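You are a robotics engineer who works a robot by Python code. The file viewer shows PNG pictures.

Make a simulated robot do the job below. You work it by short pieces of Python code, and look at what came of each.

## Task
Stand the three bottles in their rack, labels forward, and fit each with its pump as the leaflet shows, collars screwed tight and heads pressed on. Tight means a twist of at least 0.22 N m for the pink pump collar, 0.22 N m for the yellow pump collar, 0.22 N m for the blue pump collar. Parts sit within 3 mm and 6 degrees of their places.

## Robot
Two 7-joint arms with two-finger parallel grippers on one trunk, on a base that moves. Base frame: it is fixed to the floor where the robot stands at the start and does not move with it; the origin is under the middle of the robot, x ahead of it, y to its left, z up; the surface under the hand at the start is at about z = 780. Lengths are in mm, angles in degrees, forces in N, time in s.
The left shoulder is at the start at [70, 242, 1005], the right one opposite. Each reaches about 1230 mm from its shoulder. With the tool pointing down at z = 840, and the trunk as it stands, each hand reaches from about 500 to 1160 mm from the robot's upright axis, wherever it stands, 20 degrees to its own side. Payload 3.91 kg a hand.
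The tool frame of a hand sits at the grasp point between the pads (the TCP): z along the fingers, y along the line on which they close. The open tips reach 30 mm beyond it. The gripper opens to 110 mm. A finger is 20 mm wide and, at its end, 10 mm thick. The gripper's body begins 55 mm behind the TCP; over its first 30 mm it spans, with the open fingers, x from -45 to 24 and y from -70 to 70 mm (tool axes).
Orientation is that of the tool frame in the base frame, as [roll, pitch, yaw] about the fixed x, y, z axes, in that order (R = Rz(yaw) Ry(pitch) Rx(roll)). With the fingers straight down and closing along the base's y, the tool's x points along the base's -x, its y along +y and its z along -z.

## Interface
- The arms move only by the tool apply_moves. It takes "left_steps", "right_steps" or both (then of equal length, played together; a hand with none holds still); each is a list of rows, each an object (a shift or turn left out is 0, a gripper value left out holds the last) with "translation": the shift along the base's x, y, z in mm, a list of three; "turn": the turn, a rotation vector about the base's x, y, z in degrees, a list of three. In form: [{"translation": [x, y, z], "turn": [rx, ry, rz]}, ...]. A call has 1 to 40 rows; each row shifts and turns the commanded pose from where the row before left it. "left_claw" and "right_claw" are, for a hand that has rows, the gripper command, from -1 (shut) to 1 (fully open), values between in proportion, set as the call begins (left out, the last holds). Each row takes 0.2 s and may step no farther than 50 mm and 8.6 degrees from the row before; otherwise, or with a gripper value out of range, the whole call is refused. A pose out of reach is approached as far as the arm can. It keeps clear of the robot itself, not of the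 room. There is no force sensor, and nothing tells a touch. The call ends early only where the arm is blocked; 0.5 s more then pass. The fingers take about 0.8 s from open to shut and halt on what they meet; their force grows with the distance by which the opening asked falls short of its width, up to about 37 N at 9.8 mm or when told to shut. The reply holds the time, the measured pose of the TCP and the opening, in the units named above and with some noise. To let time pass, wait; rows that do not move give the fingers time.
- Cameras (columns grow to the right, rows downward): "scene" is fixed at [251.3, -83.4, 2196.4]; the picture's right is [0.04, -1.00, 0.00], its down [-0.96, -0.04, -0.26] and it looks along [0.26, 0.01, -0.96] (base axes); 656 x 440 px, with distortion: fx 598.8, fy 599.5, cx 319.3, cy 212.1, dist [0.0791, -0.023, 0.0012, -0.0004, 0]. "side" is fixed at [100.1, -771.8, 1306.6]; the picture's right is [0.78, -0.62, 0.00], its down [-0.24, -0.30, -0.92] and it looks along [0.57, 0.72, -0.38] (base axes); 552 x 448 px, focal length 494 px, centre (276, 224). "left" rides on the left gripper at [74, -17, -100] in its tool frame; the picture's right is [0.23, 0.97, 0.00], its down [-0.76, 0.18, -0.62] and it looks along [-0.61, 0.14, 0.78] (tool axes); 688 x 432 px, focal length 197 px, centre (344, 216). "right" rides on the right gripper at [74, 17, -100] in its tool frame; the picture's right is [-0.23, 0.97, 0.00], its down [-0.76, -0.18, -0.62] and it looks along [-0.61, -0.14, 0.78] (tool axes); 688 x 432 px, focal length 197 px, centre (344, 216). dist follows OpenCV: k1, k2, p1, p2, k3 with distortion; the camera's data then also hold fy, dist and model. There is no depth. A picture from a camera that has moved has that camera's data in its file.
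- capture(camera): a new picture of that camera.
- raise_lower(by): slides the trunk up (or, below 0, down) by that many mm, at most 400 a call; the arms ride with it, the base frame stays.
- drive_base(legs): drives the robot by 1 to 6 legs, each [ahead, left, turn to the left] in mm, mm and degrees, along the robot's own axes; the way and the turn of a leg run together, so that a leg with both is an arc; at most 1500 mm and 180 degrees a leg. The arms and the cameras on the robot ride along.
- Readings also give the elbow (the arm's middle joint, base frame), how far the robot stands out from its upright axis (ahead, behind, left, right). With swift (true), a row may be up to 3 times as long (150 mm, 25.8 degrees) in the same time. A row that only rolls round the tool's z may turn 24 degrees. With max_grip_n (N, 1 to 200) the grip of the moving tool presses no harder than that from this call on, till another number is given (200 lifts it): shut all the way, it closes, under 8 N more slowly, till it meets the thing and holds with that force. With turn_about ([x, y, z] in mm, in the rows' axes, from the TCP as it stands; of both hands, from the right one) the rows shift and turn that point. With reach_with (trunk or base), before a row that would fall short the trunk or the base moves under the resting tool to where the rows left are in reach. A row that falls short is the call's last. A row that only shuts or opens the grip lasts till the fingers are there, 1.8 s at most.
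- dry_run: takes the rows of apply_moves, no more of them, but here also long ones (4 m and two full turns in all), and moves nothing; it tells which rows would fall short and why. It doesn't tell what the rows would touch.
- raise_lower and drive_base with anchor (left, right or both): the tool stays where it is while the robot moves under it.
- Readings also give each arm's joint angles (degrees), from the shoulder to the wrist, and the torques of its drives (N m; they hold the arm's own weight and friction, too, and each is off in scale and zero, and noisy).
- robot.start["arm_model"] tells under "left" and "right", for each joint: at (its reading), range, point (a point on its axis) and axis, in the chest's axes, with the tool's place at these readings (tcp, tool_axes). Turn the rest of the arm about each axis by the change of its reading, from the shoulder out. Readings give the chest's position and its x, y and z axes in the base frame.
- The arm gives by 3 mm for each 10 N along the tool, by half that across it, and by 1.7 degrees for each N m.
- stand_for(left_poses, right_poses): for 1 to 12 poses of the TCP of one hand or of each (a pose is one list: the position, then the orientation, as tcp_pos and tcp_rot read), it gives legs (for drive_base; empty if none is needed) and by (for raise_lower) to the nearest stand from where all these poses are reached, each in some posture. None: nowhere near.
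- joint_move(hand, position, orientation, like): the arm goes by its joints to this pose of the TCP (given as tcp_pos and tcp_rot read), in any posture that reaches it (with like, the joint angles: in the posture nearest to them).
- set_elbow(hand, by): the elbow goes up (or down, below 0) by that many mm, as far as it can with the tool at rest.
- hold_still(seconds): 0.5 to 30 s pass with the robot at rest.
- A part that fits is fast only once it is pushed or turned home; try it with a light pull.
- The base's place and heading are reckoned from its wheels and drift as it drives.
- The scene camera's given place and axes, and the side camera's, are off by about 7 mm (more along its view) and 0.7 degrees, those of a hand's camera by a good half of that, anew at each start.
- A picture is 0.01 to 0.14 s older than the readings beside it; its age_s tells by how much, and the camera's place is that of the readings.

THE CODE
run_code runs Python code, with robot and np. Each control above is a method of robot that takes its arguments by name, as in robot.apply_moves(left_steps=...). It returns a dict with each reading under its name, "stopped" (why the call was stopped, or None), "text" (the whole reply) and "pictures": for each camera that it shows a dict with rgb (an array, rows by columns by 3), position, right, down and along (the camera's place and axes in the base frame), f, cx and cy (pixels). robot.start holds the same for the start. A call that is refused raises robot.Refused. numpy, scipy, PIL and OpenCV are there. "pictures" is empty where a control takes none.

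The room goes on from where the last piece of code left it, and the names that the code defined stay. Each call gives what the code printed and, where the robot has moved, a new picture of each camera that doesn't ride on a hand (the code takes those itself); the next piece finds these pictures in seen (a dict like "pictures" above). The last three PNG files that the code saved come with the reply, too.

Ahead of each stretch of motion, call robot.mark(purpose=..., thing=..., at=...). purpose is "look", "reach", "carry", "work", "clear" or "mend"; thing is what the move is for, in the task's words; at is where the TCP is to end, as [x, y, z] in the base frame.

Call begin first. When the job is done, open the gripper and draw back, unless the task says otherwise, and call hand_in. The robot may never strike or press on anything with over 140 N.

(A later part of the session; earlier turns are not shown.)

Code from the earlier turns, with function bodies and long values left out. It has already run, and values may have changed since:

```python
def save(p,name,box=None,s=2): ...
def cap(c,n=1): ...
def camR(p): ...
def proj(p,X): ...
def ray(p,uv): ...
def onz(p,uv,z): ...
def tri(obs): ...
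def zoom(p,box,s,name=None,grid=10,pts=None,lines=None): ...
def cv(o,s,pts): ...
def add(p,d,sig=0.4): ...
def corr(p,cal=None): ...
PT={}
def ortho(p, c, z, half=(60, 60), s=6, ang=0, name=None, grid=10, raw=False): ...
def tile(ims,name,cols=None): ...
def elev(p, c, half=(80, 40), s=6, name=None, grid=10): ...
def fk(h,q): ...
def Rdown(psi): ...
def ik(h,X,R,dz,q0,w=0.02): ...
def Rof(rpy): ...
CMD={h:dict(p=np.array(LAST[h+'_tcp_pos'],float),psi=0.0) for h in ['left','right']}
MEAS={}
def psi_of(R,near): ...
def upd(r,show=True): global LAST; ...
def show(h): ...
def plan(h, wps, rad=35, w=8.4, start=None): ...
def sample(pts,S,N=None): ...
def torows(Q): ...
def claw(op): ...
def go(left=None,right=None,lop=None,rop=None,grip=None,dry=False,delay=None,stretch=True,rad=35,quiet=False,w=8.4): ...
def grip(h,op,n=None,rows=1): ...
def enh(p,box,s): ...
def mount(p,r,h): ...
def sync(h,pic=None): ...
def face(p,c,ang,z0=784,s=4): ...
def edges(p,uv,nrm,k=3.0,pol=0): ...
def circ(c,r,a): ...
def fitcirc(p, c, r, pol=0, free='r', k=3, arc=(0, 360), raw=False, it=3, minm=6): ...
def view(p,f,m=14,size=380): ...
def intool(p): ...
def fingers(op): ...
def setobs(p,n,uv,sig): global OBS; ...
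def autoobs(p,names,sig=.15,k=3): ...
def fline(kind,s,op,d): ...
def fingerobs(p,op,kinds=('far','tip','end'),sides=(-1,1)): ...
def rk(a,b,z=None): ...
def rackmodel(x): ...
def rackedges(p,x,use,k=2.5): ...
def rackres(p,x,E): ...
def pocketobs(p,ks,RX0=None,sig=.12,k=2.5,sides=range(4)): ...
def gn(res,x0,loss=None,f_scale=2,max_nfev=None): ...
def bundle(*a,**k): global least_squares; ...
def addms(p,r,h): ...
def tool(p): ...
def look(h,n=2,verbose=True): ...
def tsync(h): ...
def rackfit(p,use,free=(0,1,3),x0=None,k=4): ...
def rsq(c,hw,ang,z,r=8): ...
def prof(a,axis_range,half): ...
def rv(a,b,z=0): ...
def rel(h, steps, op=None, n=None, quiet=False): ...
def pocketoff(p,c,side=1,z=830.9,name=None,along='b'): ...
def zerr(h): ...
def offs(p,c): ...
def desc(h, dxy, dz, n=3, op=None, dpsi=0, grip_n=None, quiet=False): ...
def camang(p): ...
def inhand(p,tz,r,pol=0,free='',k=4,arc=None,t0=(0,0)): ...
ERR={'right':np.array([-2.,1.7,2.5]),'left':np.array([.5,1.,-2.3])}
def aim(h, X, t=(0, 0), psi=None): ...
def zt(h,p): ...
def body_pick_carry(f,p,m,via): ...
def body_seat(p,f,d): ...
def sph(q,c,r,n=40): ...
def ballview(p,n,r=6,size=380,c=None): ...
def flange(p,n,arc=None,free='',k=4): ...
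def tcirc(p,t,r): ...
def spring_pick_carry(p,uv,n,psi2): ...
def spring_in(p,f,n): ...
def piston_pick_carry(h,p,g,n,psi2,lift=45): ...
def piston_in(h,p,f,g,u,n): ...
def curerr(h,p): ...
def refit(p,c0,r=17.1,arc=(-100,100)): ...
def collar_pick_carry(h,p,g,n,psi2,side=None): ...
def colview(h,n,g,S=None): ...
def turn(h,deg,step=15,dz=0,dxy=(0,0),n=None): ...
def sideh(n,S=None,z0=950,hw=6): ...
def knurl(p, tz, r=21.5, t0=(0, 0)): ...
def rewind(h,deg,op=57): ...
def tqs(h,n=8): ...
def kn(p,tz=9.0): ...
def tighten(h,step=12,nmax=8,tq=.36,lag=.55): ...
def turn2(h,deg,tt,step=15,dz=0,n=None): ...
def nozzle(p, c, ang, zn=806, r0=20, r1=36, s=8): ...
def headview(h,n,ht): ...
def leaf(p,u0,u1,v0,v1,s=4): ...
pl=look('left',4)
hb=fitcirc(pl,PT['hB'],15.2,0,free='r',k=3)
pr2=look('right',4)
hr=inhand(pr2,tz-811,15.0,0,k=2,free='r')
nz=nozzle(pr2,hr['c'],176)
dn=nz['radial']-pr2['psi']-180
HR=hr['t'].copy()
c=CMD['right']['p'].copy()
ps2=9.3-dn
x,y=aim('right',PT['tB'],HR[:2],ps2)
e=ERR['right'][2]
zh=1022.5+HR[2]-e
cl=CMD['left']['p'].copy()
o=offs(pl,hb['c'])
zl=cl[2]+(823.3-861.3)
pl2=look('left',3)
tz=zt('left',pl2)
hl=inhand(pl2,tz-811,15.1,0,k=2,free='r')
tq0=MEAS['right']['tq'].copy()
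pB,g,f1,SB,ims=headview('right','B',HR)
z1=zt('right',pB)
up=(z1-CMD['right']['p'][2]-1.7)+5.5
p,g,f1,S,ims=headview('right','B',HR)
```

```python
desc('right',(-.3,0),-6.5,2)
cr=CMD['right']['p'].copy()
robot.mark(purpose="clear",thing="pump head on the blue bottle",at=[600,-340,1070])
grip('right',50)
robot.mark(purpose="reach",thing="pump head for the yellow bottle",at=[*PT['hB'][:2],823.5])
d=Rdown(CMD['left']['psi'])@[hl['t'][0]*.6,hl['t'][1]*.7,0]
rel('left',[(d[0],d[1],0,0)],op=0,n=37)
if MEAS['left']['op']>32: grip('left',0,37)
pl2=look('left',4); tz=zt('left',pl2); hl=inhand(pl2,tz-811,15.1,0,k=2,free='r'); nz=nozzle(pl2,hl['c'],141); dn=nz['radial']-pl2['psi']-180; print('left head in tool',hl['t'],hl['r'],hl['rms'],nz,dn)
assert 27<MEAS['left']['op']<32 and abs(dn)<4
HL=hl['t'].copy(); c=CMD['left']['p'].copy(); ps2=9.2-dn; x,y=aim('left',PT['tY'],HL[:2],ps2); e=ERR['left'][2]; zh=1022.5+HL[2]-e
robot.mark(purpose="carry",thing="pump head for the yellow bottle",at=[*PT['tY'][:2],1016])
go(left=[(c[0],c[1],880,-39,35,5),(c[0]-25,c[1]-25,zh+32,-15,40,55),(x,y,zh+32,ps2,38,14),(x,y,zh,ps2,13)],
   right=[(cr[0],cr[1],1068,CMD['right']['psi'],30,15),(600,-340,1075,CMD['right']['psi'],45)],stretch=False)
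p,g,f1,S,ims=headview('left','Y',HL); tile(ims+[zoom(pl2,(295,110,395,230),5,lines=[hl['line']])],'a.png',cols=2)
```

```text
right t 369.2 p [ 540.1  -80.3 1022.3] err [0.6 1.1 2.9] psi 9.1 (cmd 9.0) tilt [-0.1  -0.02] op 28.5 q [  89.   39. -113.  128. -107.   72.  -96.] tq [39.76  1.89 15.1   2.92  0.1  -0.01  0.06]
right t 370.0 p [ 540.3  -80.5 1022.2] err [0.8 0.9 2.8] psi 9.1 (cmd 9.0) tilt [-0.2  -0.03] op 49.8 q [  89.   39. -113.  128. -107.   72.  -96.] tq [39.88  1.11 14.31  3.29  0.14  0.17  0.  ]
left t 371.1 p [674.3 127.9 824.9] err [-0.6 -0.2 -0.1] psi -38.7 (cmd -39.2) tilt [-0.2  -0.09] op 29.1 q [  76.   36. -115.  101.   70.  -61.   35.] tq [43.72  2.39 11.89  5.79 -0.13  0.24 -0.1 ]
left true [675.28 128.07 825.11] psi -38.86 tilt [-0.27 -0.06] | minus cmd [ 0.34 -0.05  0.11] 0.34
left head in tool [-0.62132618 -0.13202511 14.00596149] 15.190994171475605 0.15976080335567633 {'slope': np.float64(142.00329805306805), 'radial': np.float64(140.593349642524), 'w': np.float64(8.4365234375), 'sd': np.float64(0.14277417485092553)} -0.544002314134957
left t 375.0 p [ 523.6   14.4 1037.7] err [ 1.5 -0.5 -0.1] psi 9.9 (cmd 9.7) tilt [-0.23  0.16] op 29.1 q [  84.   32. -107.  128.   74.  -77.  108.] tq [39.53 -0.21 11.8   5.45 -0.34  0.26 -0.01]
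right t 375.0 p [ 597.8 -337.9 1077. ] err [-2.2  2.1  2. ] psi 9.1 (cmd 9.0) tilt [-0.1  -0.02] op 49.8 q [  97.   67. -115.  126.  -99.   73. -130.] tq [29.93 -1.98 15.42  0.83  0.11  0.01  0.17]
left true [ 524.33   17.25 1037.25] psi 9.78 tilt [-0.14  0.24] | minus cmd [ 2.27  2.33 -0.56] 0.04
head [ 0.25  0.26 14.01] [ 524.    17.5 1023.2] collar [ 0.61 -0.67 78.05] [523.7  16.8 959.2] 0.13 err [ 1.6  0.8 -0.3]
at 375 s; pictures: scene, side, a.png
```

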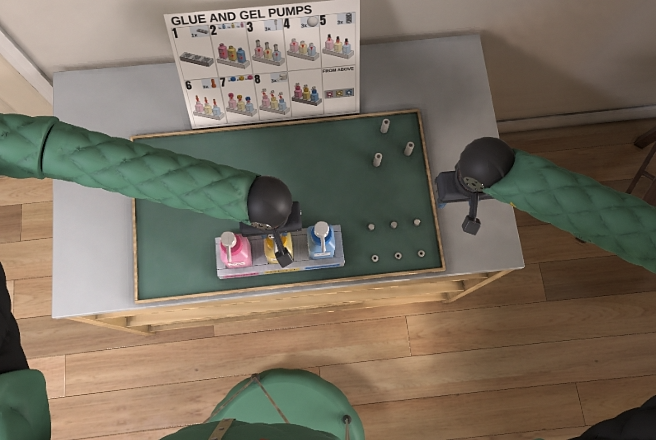

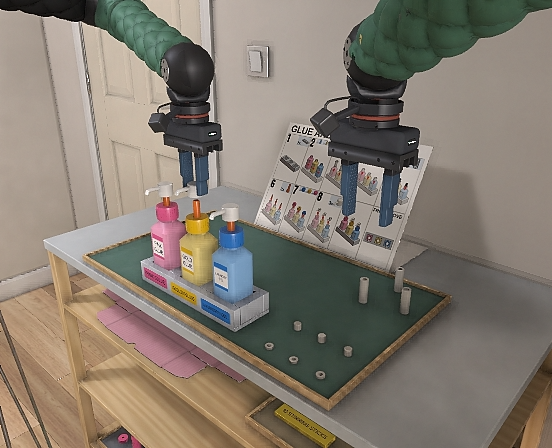

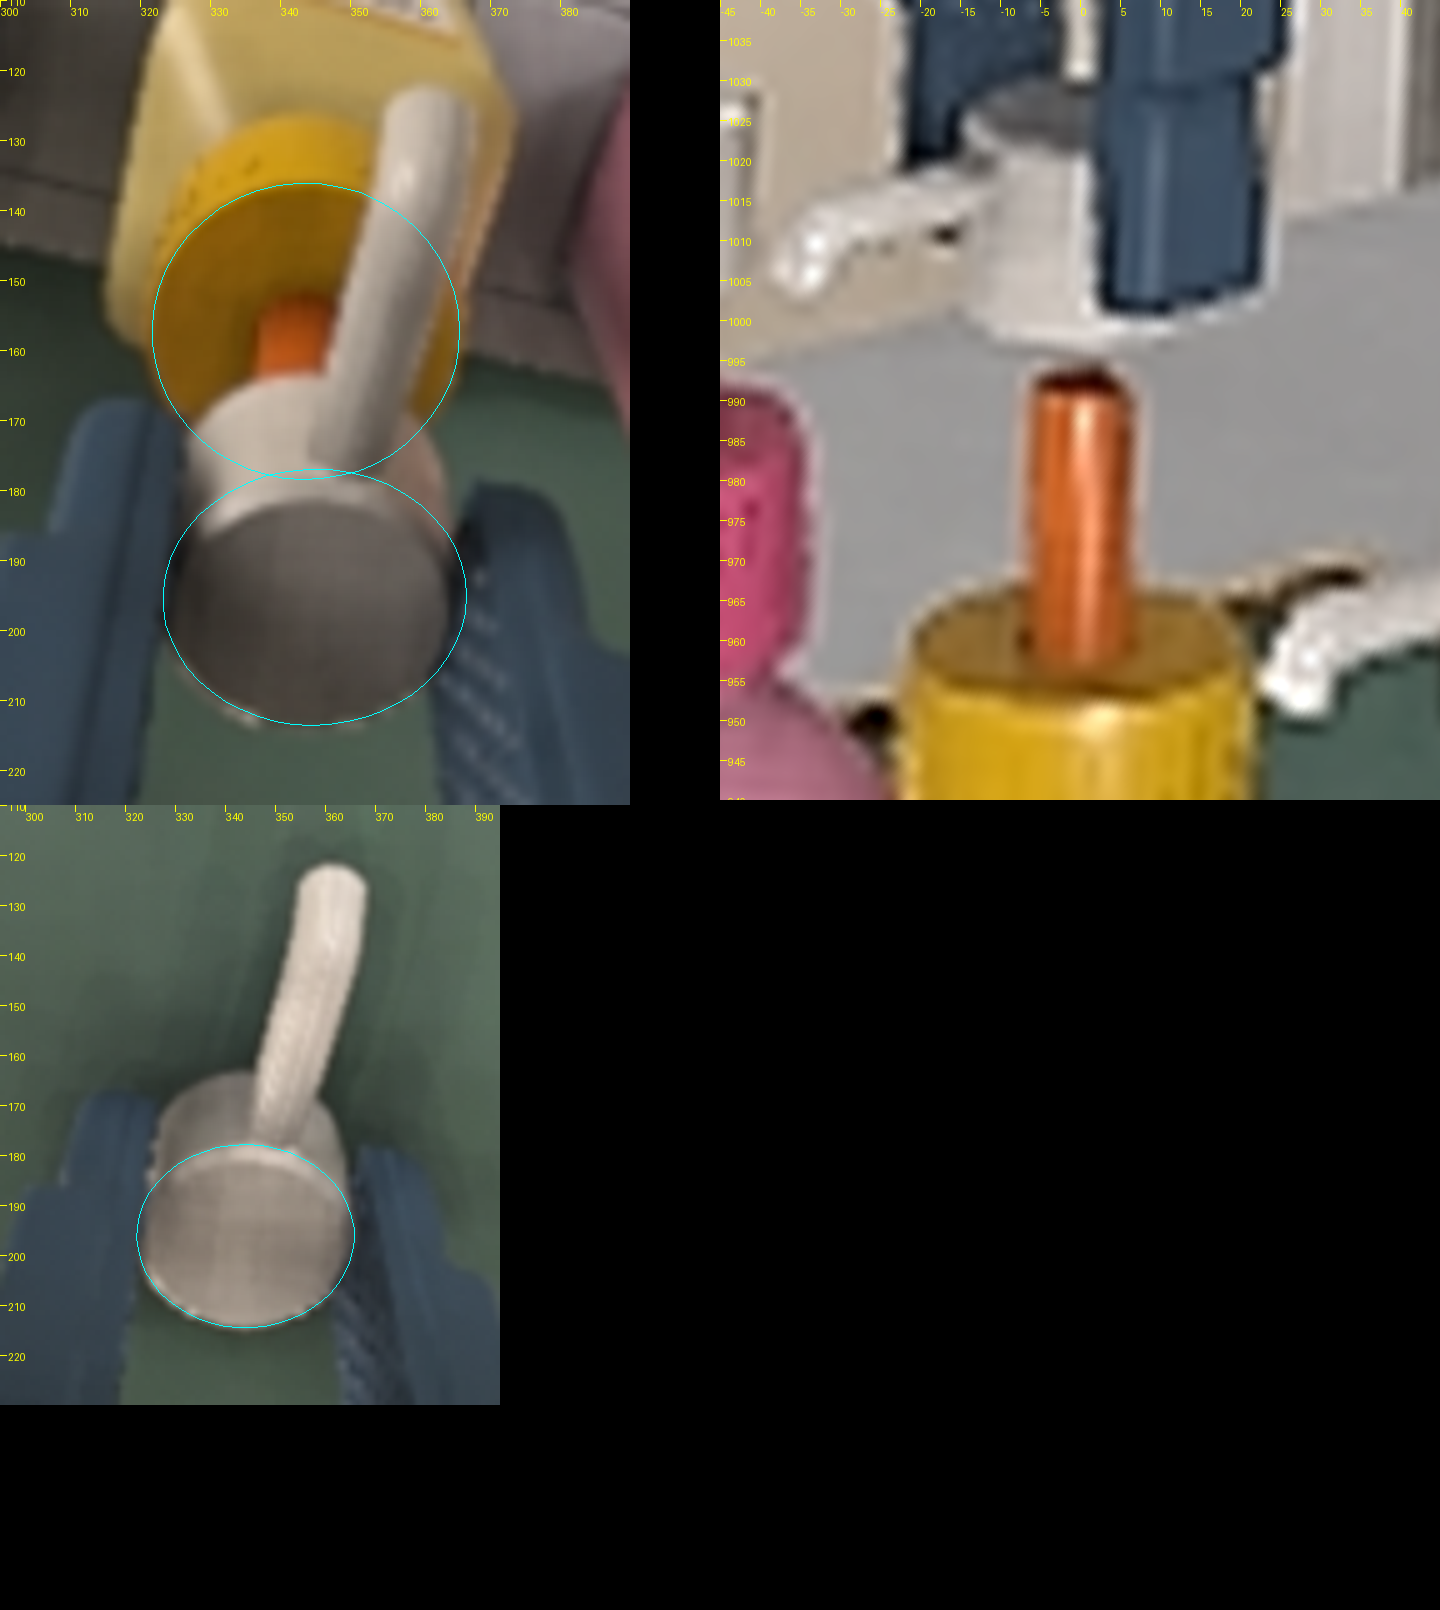

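```python
tq0=MEAS['left']['tq'].copy()
desc('left',(-.6,-.7),-16,4)
p,g,f1,S,ims=headview('left','Y',HL); tile(ims,'a.png'); print((MEAS['left']['tq']-tq0).round(1))
```

```text
left t 376.0 p [ 523.4   14.7 1021.3] err [ 1.9  0.5 -0.5] psi 9.9 (cmd 9.7) tilt [-0.23  0.16] op 29.1 q [  83.   32. -108.  127.   72.  -77.  108.] tq [39.83  0.07 11.79  5.97 -0.29  0.3  -0.05]
left true [ 521.76   15.52 1020.66] psi 9.83 tilt [-0.11  0.19] | minus cmd [ 0.3   1.3  -1.15] 0.08
head [-0.2   0.12 14.01] [ 521.9   15.7 1006.7] collar [-0.5  -0.23 61.46] [522.2  15.6 959.2] 0.07 err [ 0.8  0.8 -0.8]
[ 0.3  0.3 -0.   0.5  0.1  0.  -0. ]
at 376 s; pictures: scene, side, a.png
```

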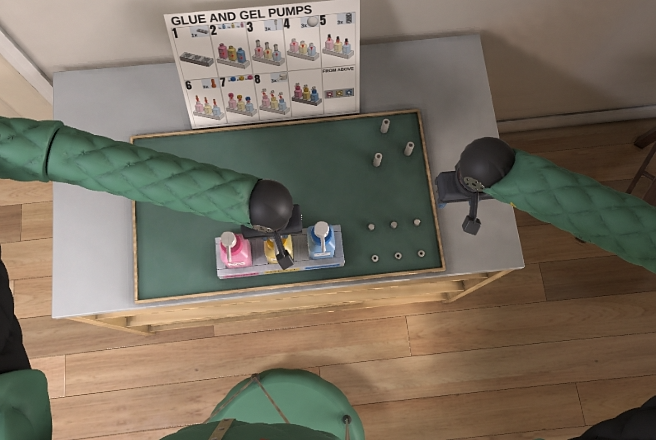

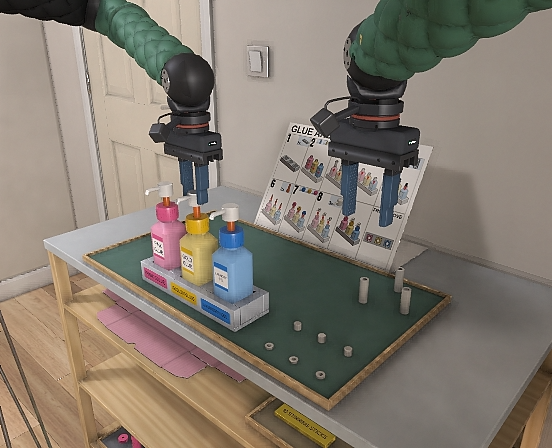

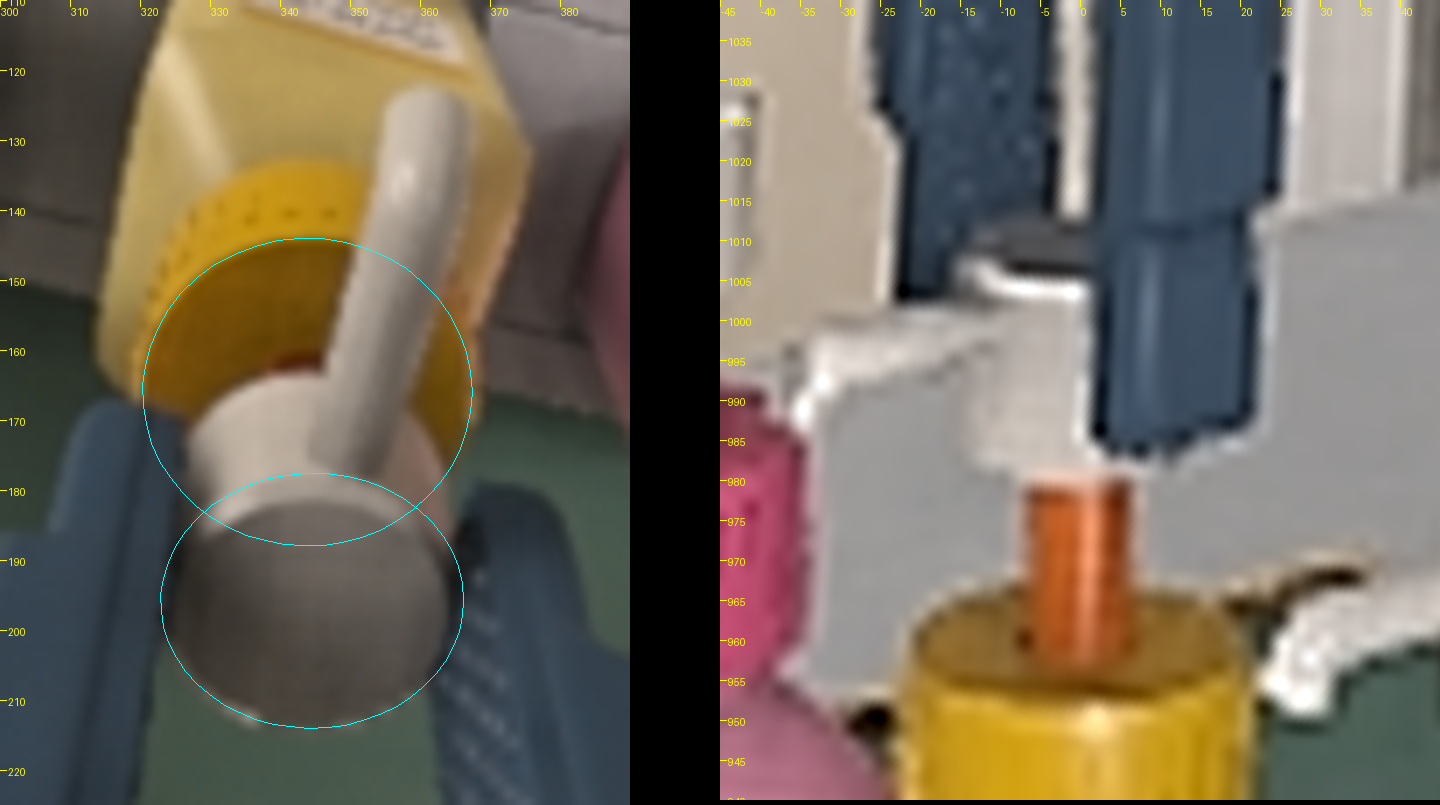

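```python
robot.mark(purpose="work",thing="pump head on the yellow bottle",at=[*PT['tY'][:2],1017])
desc('left',(0,0),-13,4)
pB,g,f1,SB,ims=headview('left','Y',HL); print('dtq',(MEAS['left']['tq']-tq0).round(1))
z1=zt('left',pB); up=(z1-CMD['left']['p'][2]+1.0)+5.0; print('up',up)
desc('left',(0,0),up,3)
p,g,f1,S,ims=headview('left','Y',HL); print('dtq',(MEAS['left']['tq']-tq0).round(1)); z2=zt('left',p); print(z1,z2)
tile([zoom(pB,(305,110,385,230),6),zoom(p,(305,110,385,230),6),elev(SB,[*PT['tY'][:2],970],(55,42),7,grid=5),elev(S,[*PT['tY'][:2],970],(55,42),7,grid=5)],'a.png',cols=2)
```

```text
left t 377.1 p [ 522.5   16.  1015.6] err [1.  1.8 6.8] psi 9.8 (cmd 9.7) tilt [0.06 0.21] op 29.1 q [  83.   32. -108.  127.   71.  -77.  108.] tq [27.65  0.52  2.55  3.32  0.09  0.64 -0.04]
left true [ 522.63   15.64 1016.29] psi 9.85 tilt [0.1  0.12] | minus cmd [1.16 1.41 7.49] 0.11
head [ 0.22  0.42 14.01] [ 522.4   16.  1002.3] collar [-0.38 -0.11 57.09] [523.1  15.7 959.2] 0.08 err [0.7 1.5 7.1]
dtq [-11.9   0.7  -9.2  -2.1   0.4   0.4  -0. ]
up 13.139592237656416
left t 378.9 p [ 521.9   15.2 1020.6] err [ 0.4  1.  -1.3] psi 9.7 (cmd 9.7) tilt [-0.02  0.1 ] op 29.1 q [  84.   32. -108.  127.   72.  -77.  108.] tq [37.57  0.52 12.5   6.06 -0.43  0.21 -0.1 ]
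left true [ 523.59   15.49 1021.56] psi 9.85 tilt [-0.13  0.23] | minus cmd [ 2.13  1.26 -0.39] 0.1
head [ 0.16  0.36 14.01] [ 523.3   15.9 1007.5] collar [-1.01 -0.4  62.35] [524.5  15.5 959.2] 0.07 err [ 0.9  1.  -0.9]
dtq [-2.   0.7  0.7  0.6 -0.1 -0.1 -0.1]
1015.945553724246 1021.0778111731063
at 379 s; pictures: scene, side, a.png
```

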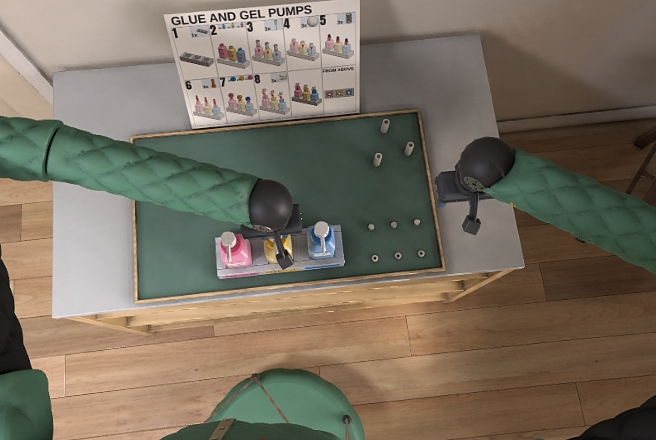

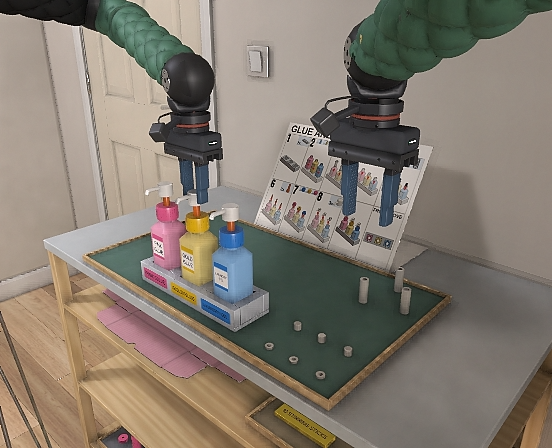

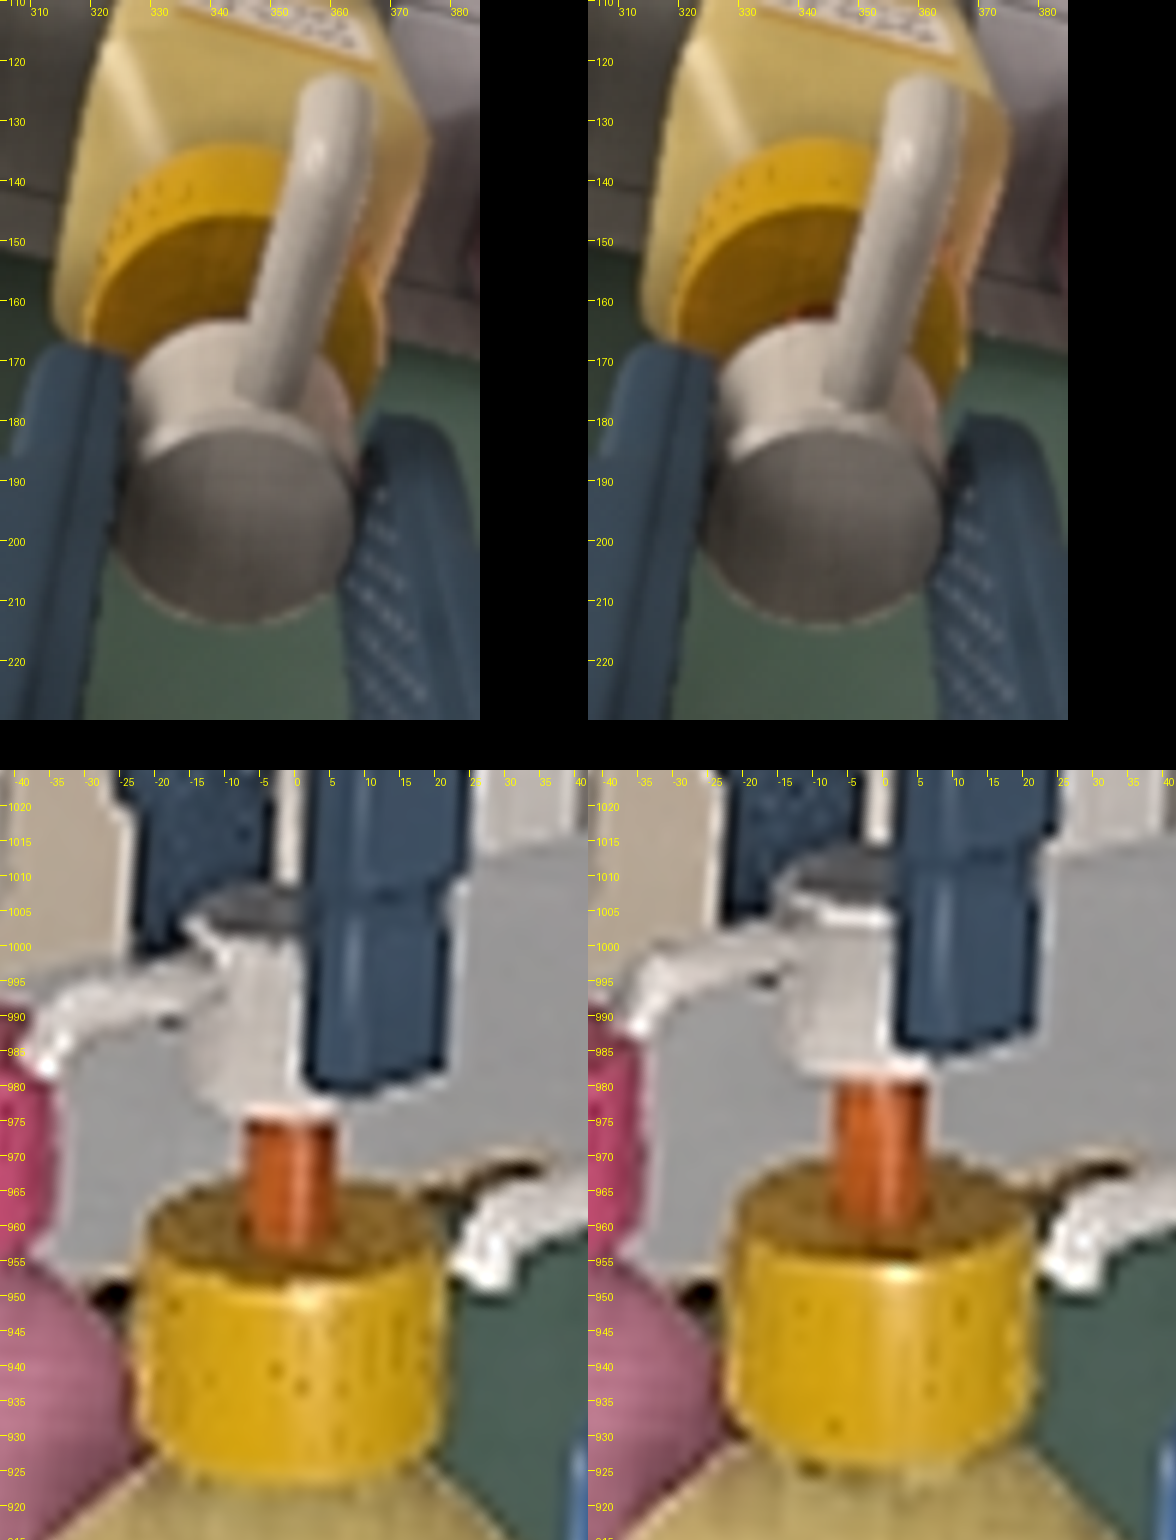

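```python
desc('left',(0,0),-5.2,2)
robot.mark(purpose="clear",thing="pump head on the yellow bottle",at=[580,330,1085])
grip('left',52)
c=CMD['left']['p'].copy(); ps=CMD['left']['psi']
go(left=[(c[0],c[1],1078,ps,30,15),(580,330,1085,ps,45)])
C=cap('scene',12); S=cap('side',12)
for n in 'PYB':
    h=fitcirc(C,[*PT['t'+n][:2],1003.5],15,0,free='r',k=1.5); hs=fitcirc(S,[*PT['t'+n][:2],1003.5],15,0,free='r',k=1.5)
    print(n,h['c'].round(1),round(h['r'],1),hs['c'].round(1),{k:round(float(v),1) for k,v in nozzle(C,h['c'],189.5,998.5).items()},sideh(n,S))
tile([zoom(C,(205,205,355,290),7),zoom(S,(130,170,280,340),5)],'a.png')
tile([elev(S,[*PT['t'+n][:2],965],(50,42),7,grid=5) for n in 'PYB'],'b.png')
```

```text
left t 379.9 p [ 522.3   14.9 1016.2] err [ 0.8  0.7 -0.5] psi 9.7 (cmd 9.7) tilt [-0.03  0.2 ] op 29.1 q [  83.   32. -108.  127.   72.  -77.  108.] tq [39.45  0.23 10.89  5.84 -0.12  0.3  -0.07]
left t 380.4 p [ 523.    15.2 1016. ] err [ 1.5  1.  -0.7] psi 9.8 (cmd 9.7) tilt [-0.13  0.18] op 51.6 q [  83.   32. -108.  127.   72.  -77.  108.] tq [39.41 -0.42 11.55  5.85 -0.11  0.24 -0.02]
left t 383.5 p [ 579.8  331.2 1084.9] err [-0.2  1.2 -0.1] psi 9.8 (cmd 9.7) tilt [-0.12  0.08] op 51.6 q [  89.   69. -106.  128.   78.  -77.   70.] tq [27.75 -0.19 12.02  4.2  -0.26  0.17 -0.02]
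P [ 505.6  107.7 1003.5] 15.8 [ 509.6  115.  1003.5] {'slope': 191.0, 'radial': 192.0, 'w': 3.8, 'sd': 0.1} [(978.8, 3.1), (976.2, 10.0), (973.4, 1.3), (955.4, 1.5), (952.6, 8.2), (948.6, 2.0), (923.4, 1.0), (919.0, 1.0)]
Y [ 521.6   15.6 1003.5] 16.3 [ 526.1   20.5 1003.5] {'slope': 191.5, 'radial': 189.0, 'w': 8.6, 'sd': 0.3} [(979.0, 2.6), (976.0, 8.8), (972.6, 1.9), (960.4, 1.0), (954.8, 3.4), (952.2, 10.5), (949.6, 2.4), (925.8, 1.2), (923.4, 2.4), (920.8, 1.1)]
B [ 537.3  -78.1 1003.5] 16.1 [ 541.3  -74.1 1003.5] {'slope': 187.0, 'radial': 189.6, 'w': 8.5, 'sd': 0.1} [(979.0, 1.6), (975.2, 8.5), (972.6, 2.5), (958.0, 2.8), (953.8, 2.4), (951.6, 7.9), (949.2, 3.1), (926.2, 1.3), (923.2, 3.0), (919.6, 2.4), (915.6, 1.0)]
at 384 s; pictures: scene, side, b.png
```

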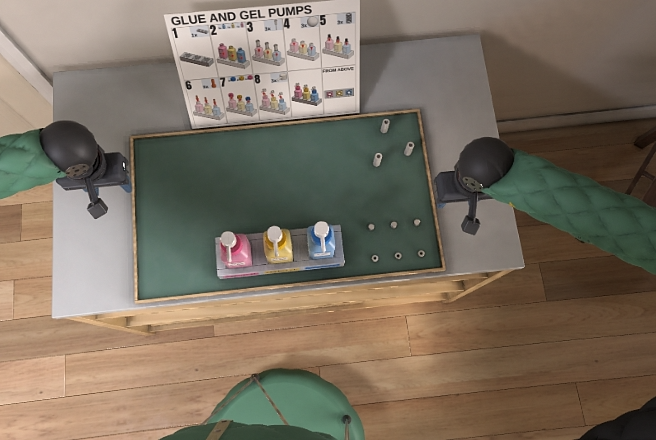

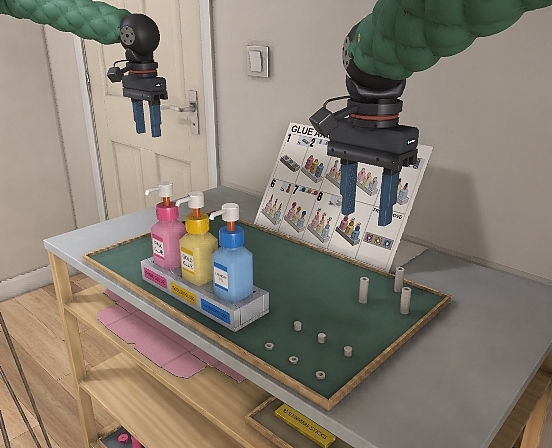

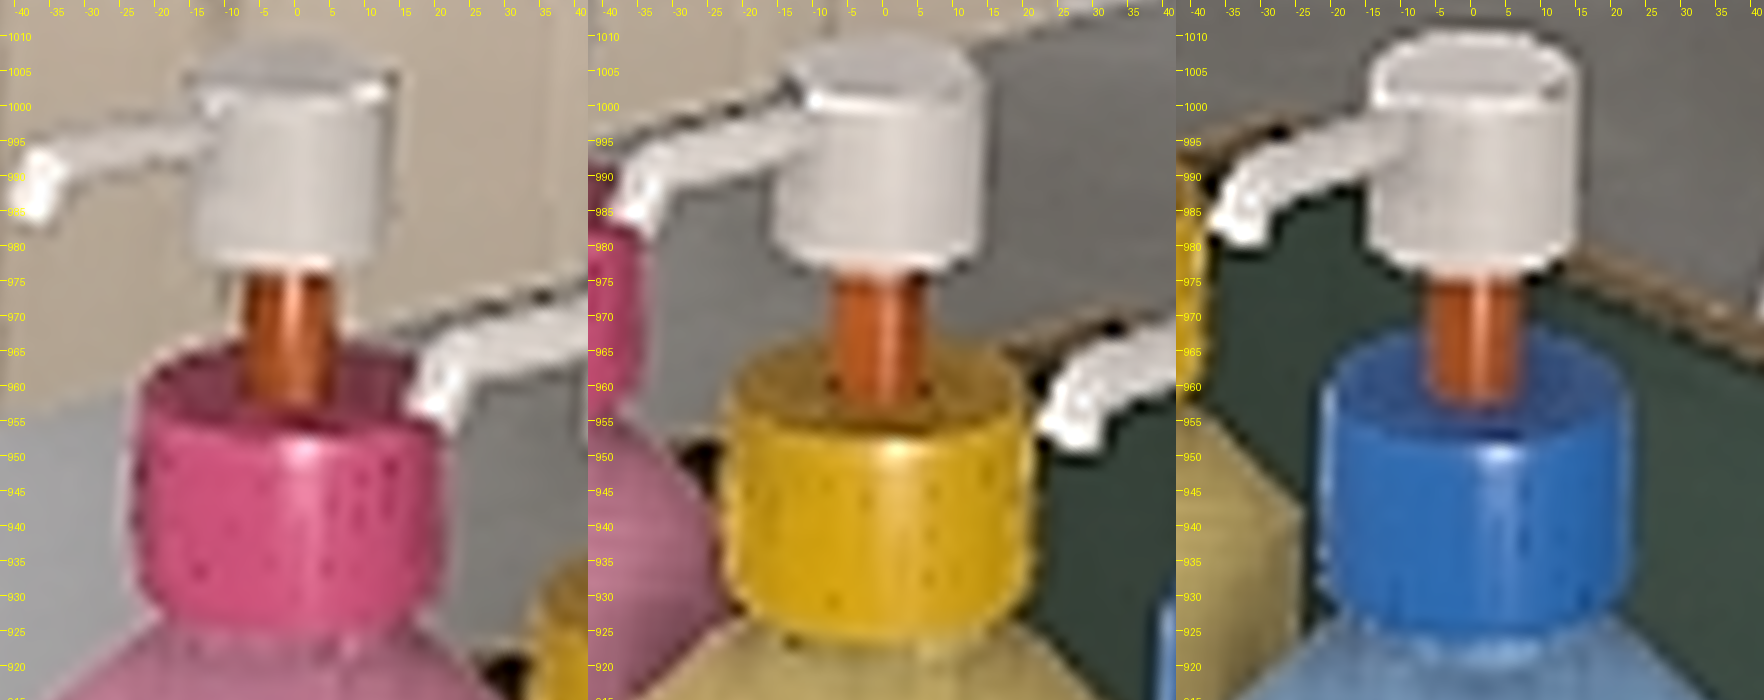

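```python
tile([ortho(C,(515,14),999,(65,140),6,ang=9.65),ortho(C,(523,16),832,(65,140),6,ang=9.65)],'a.png',cols=1)
tile([zoom(S,(130,170,280,340),6)],'b.png')
```

```text
at 384 s; pictures: a.png, b.png
```

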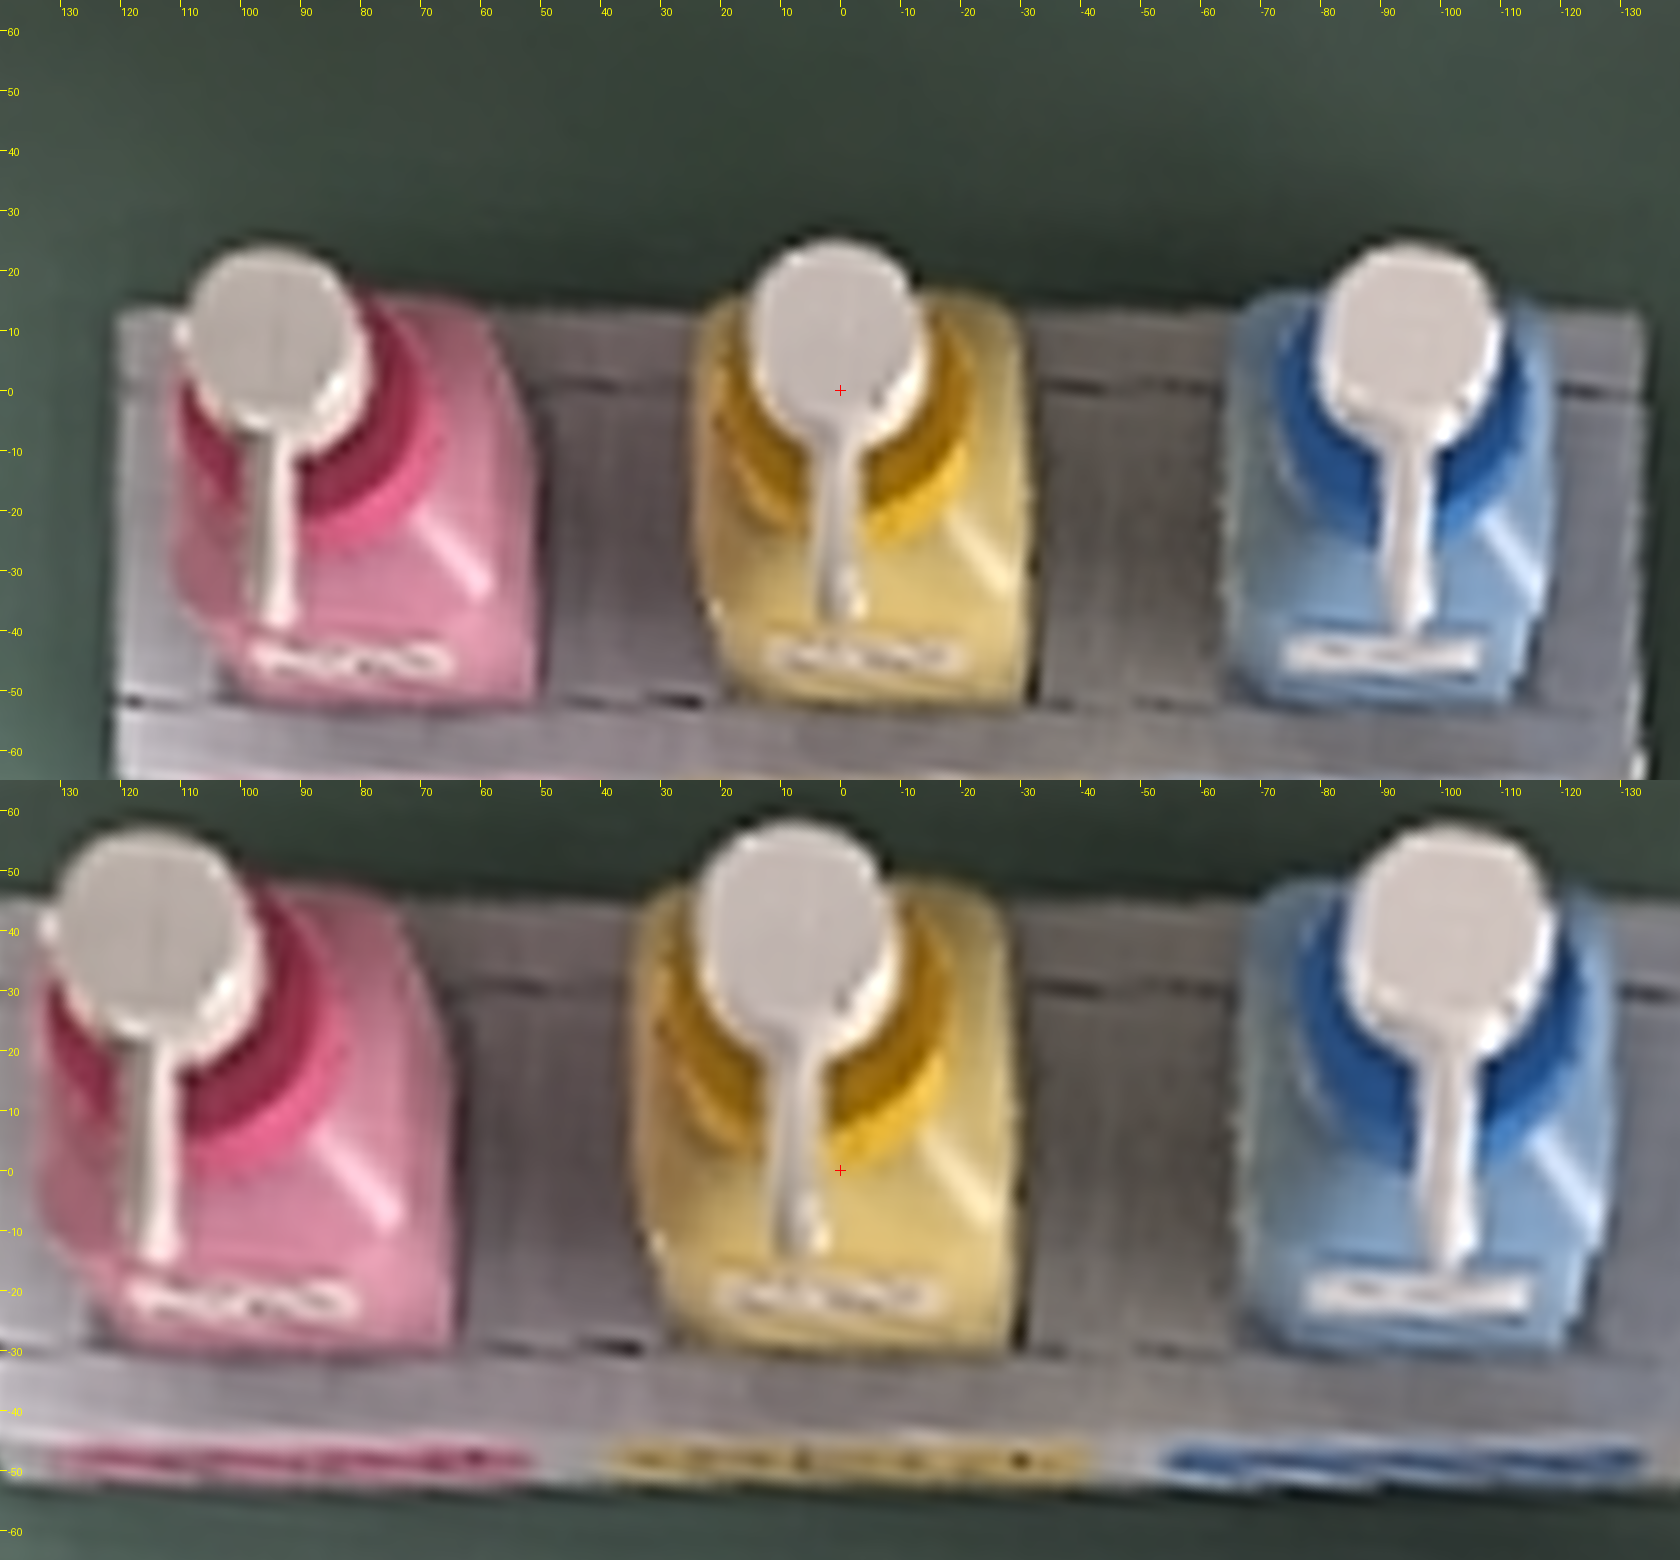

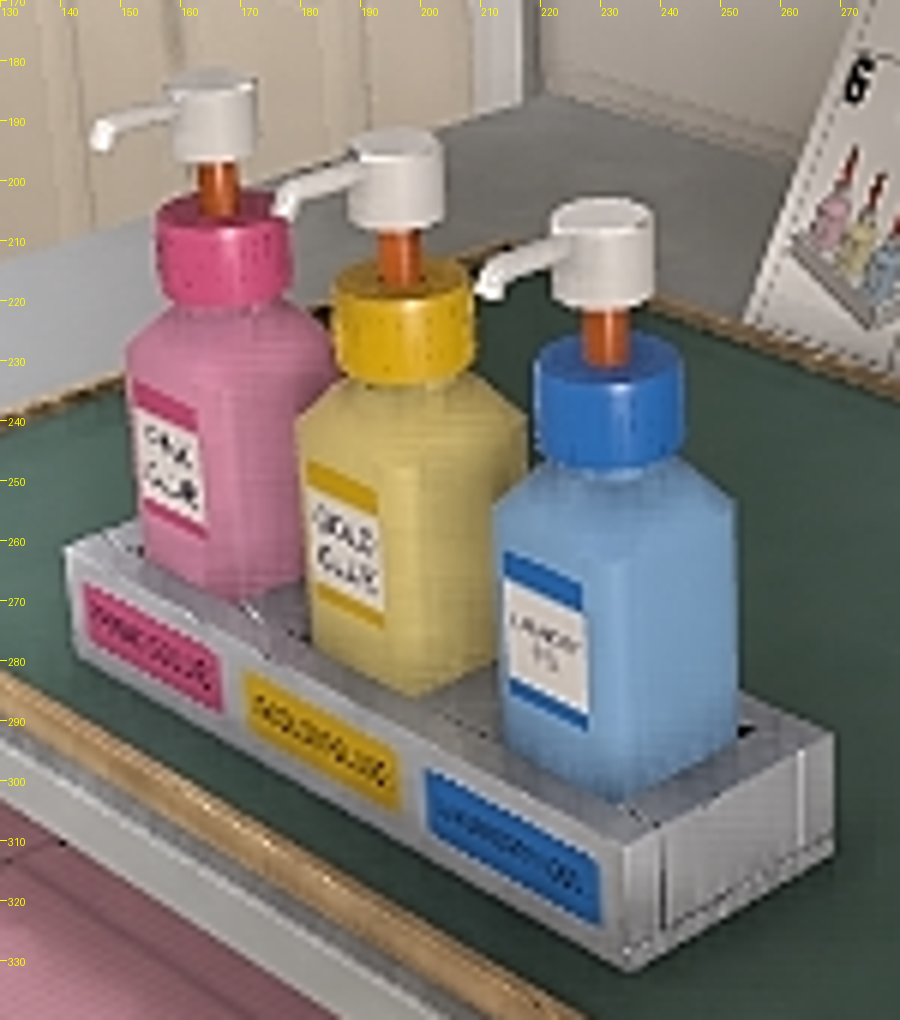

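Request:
hand_in()

```text
Handed in.
```

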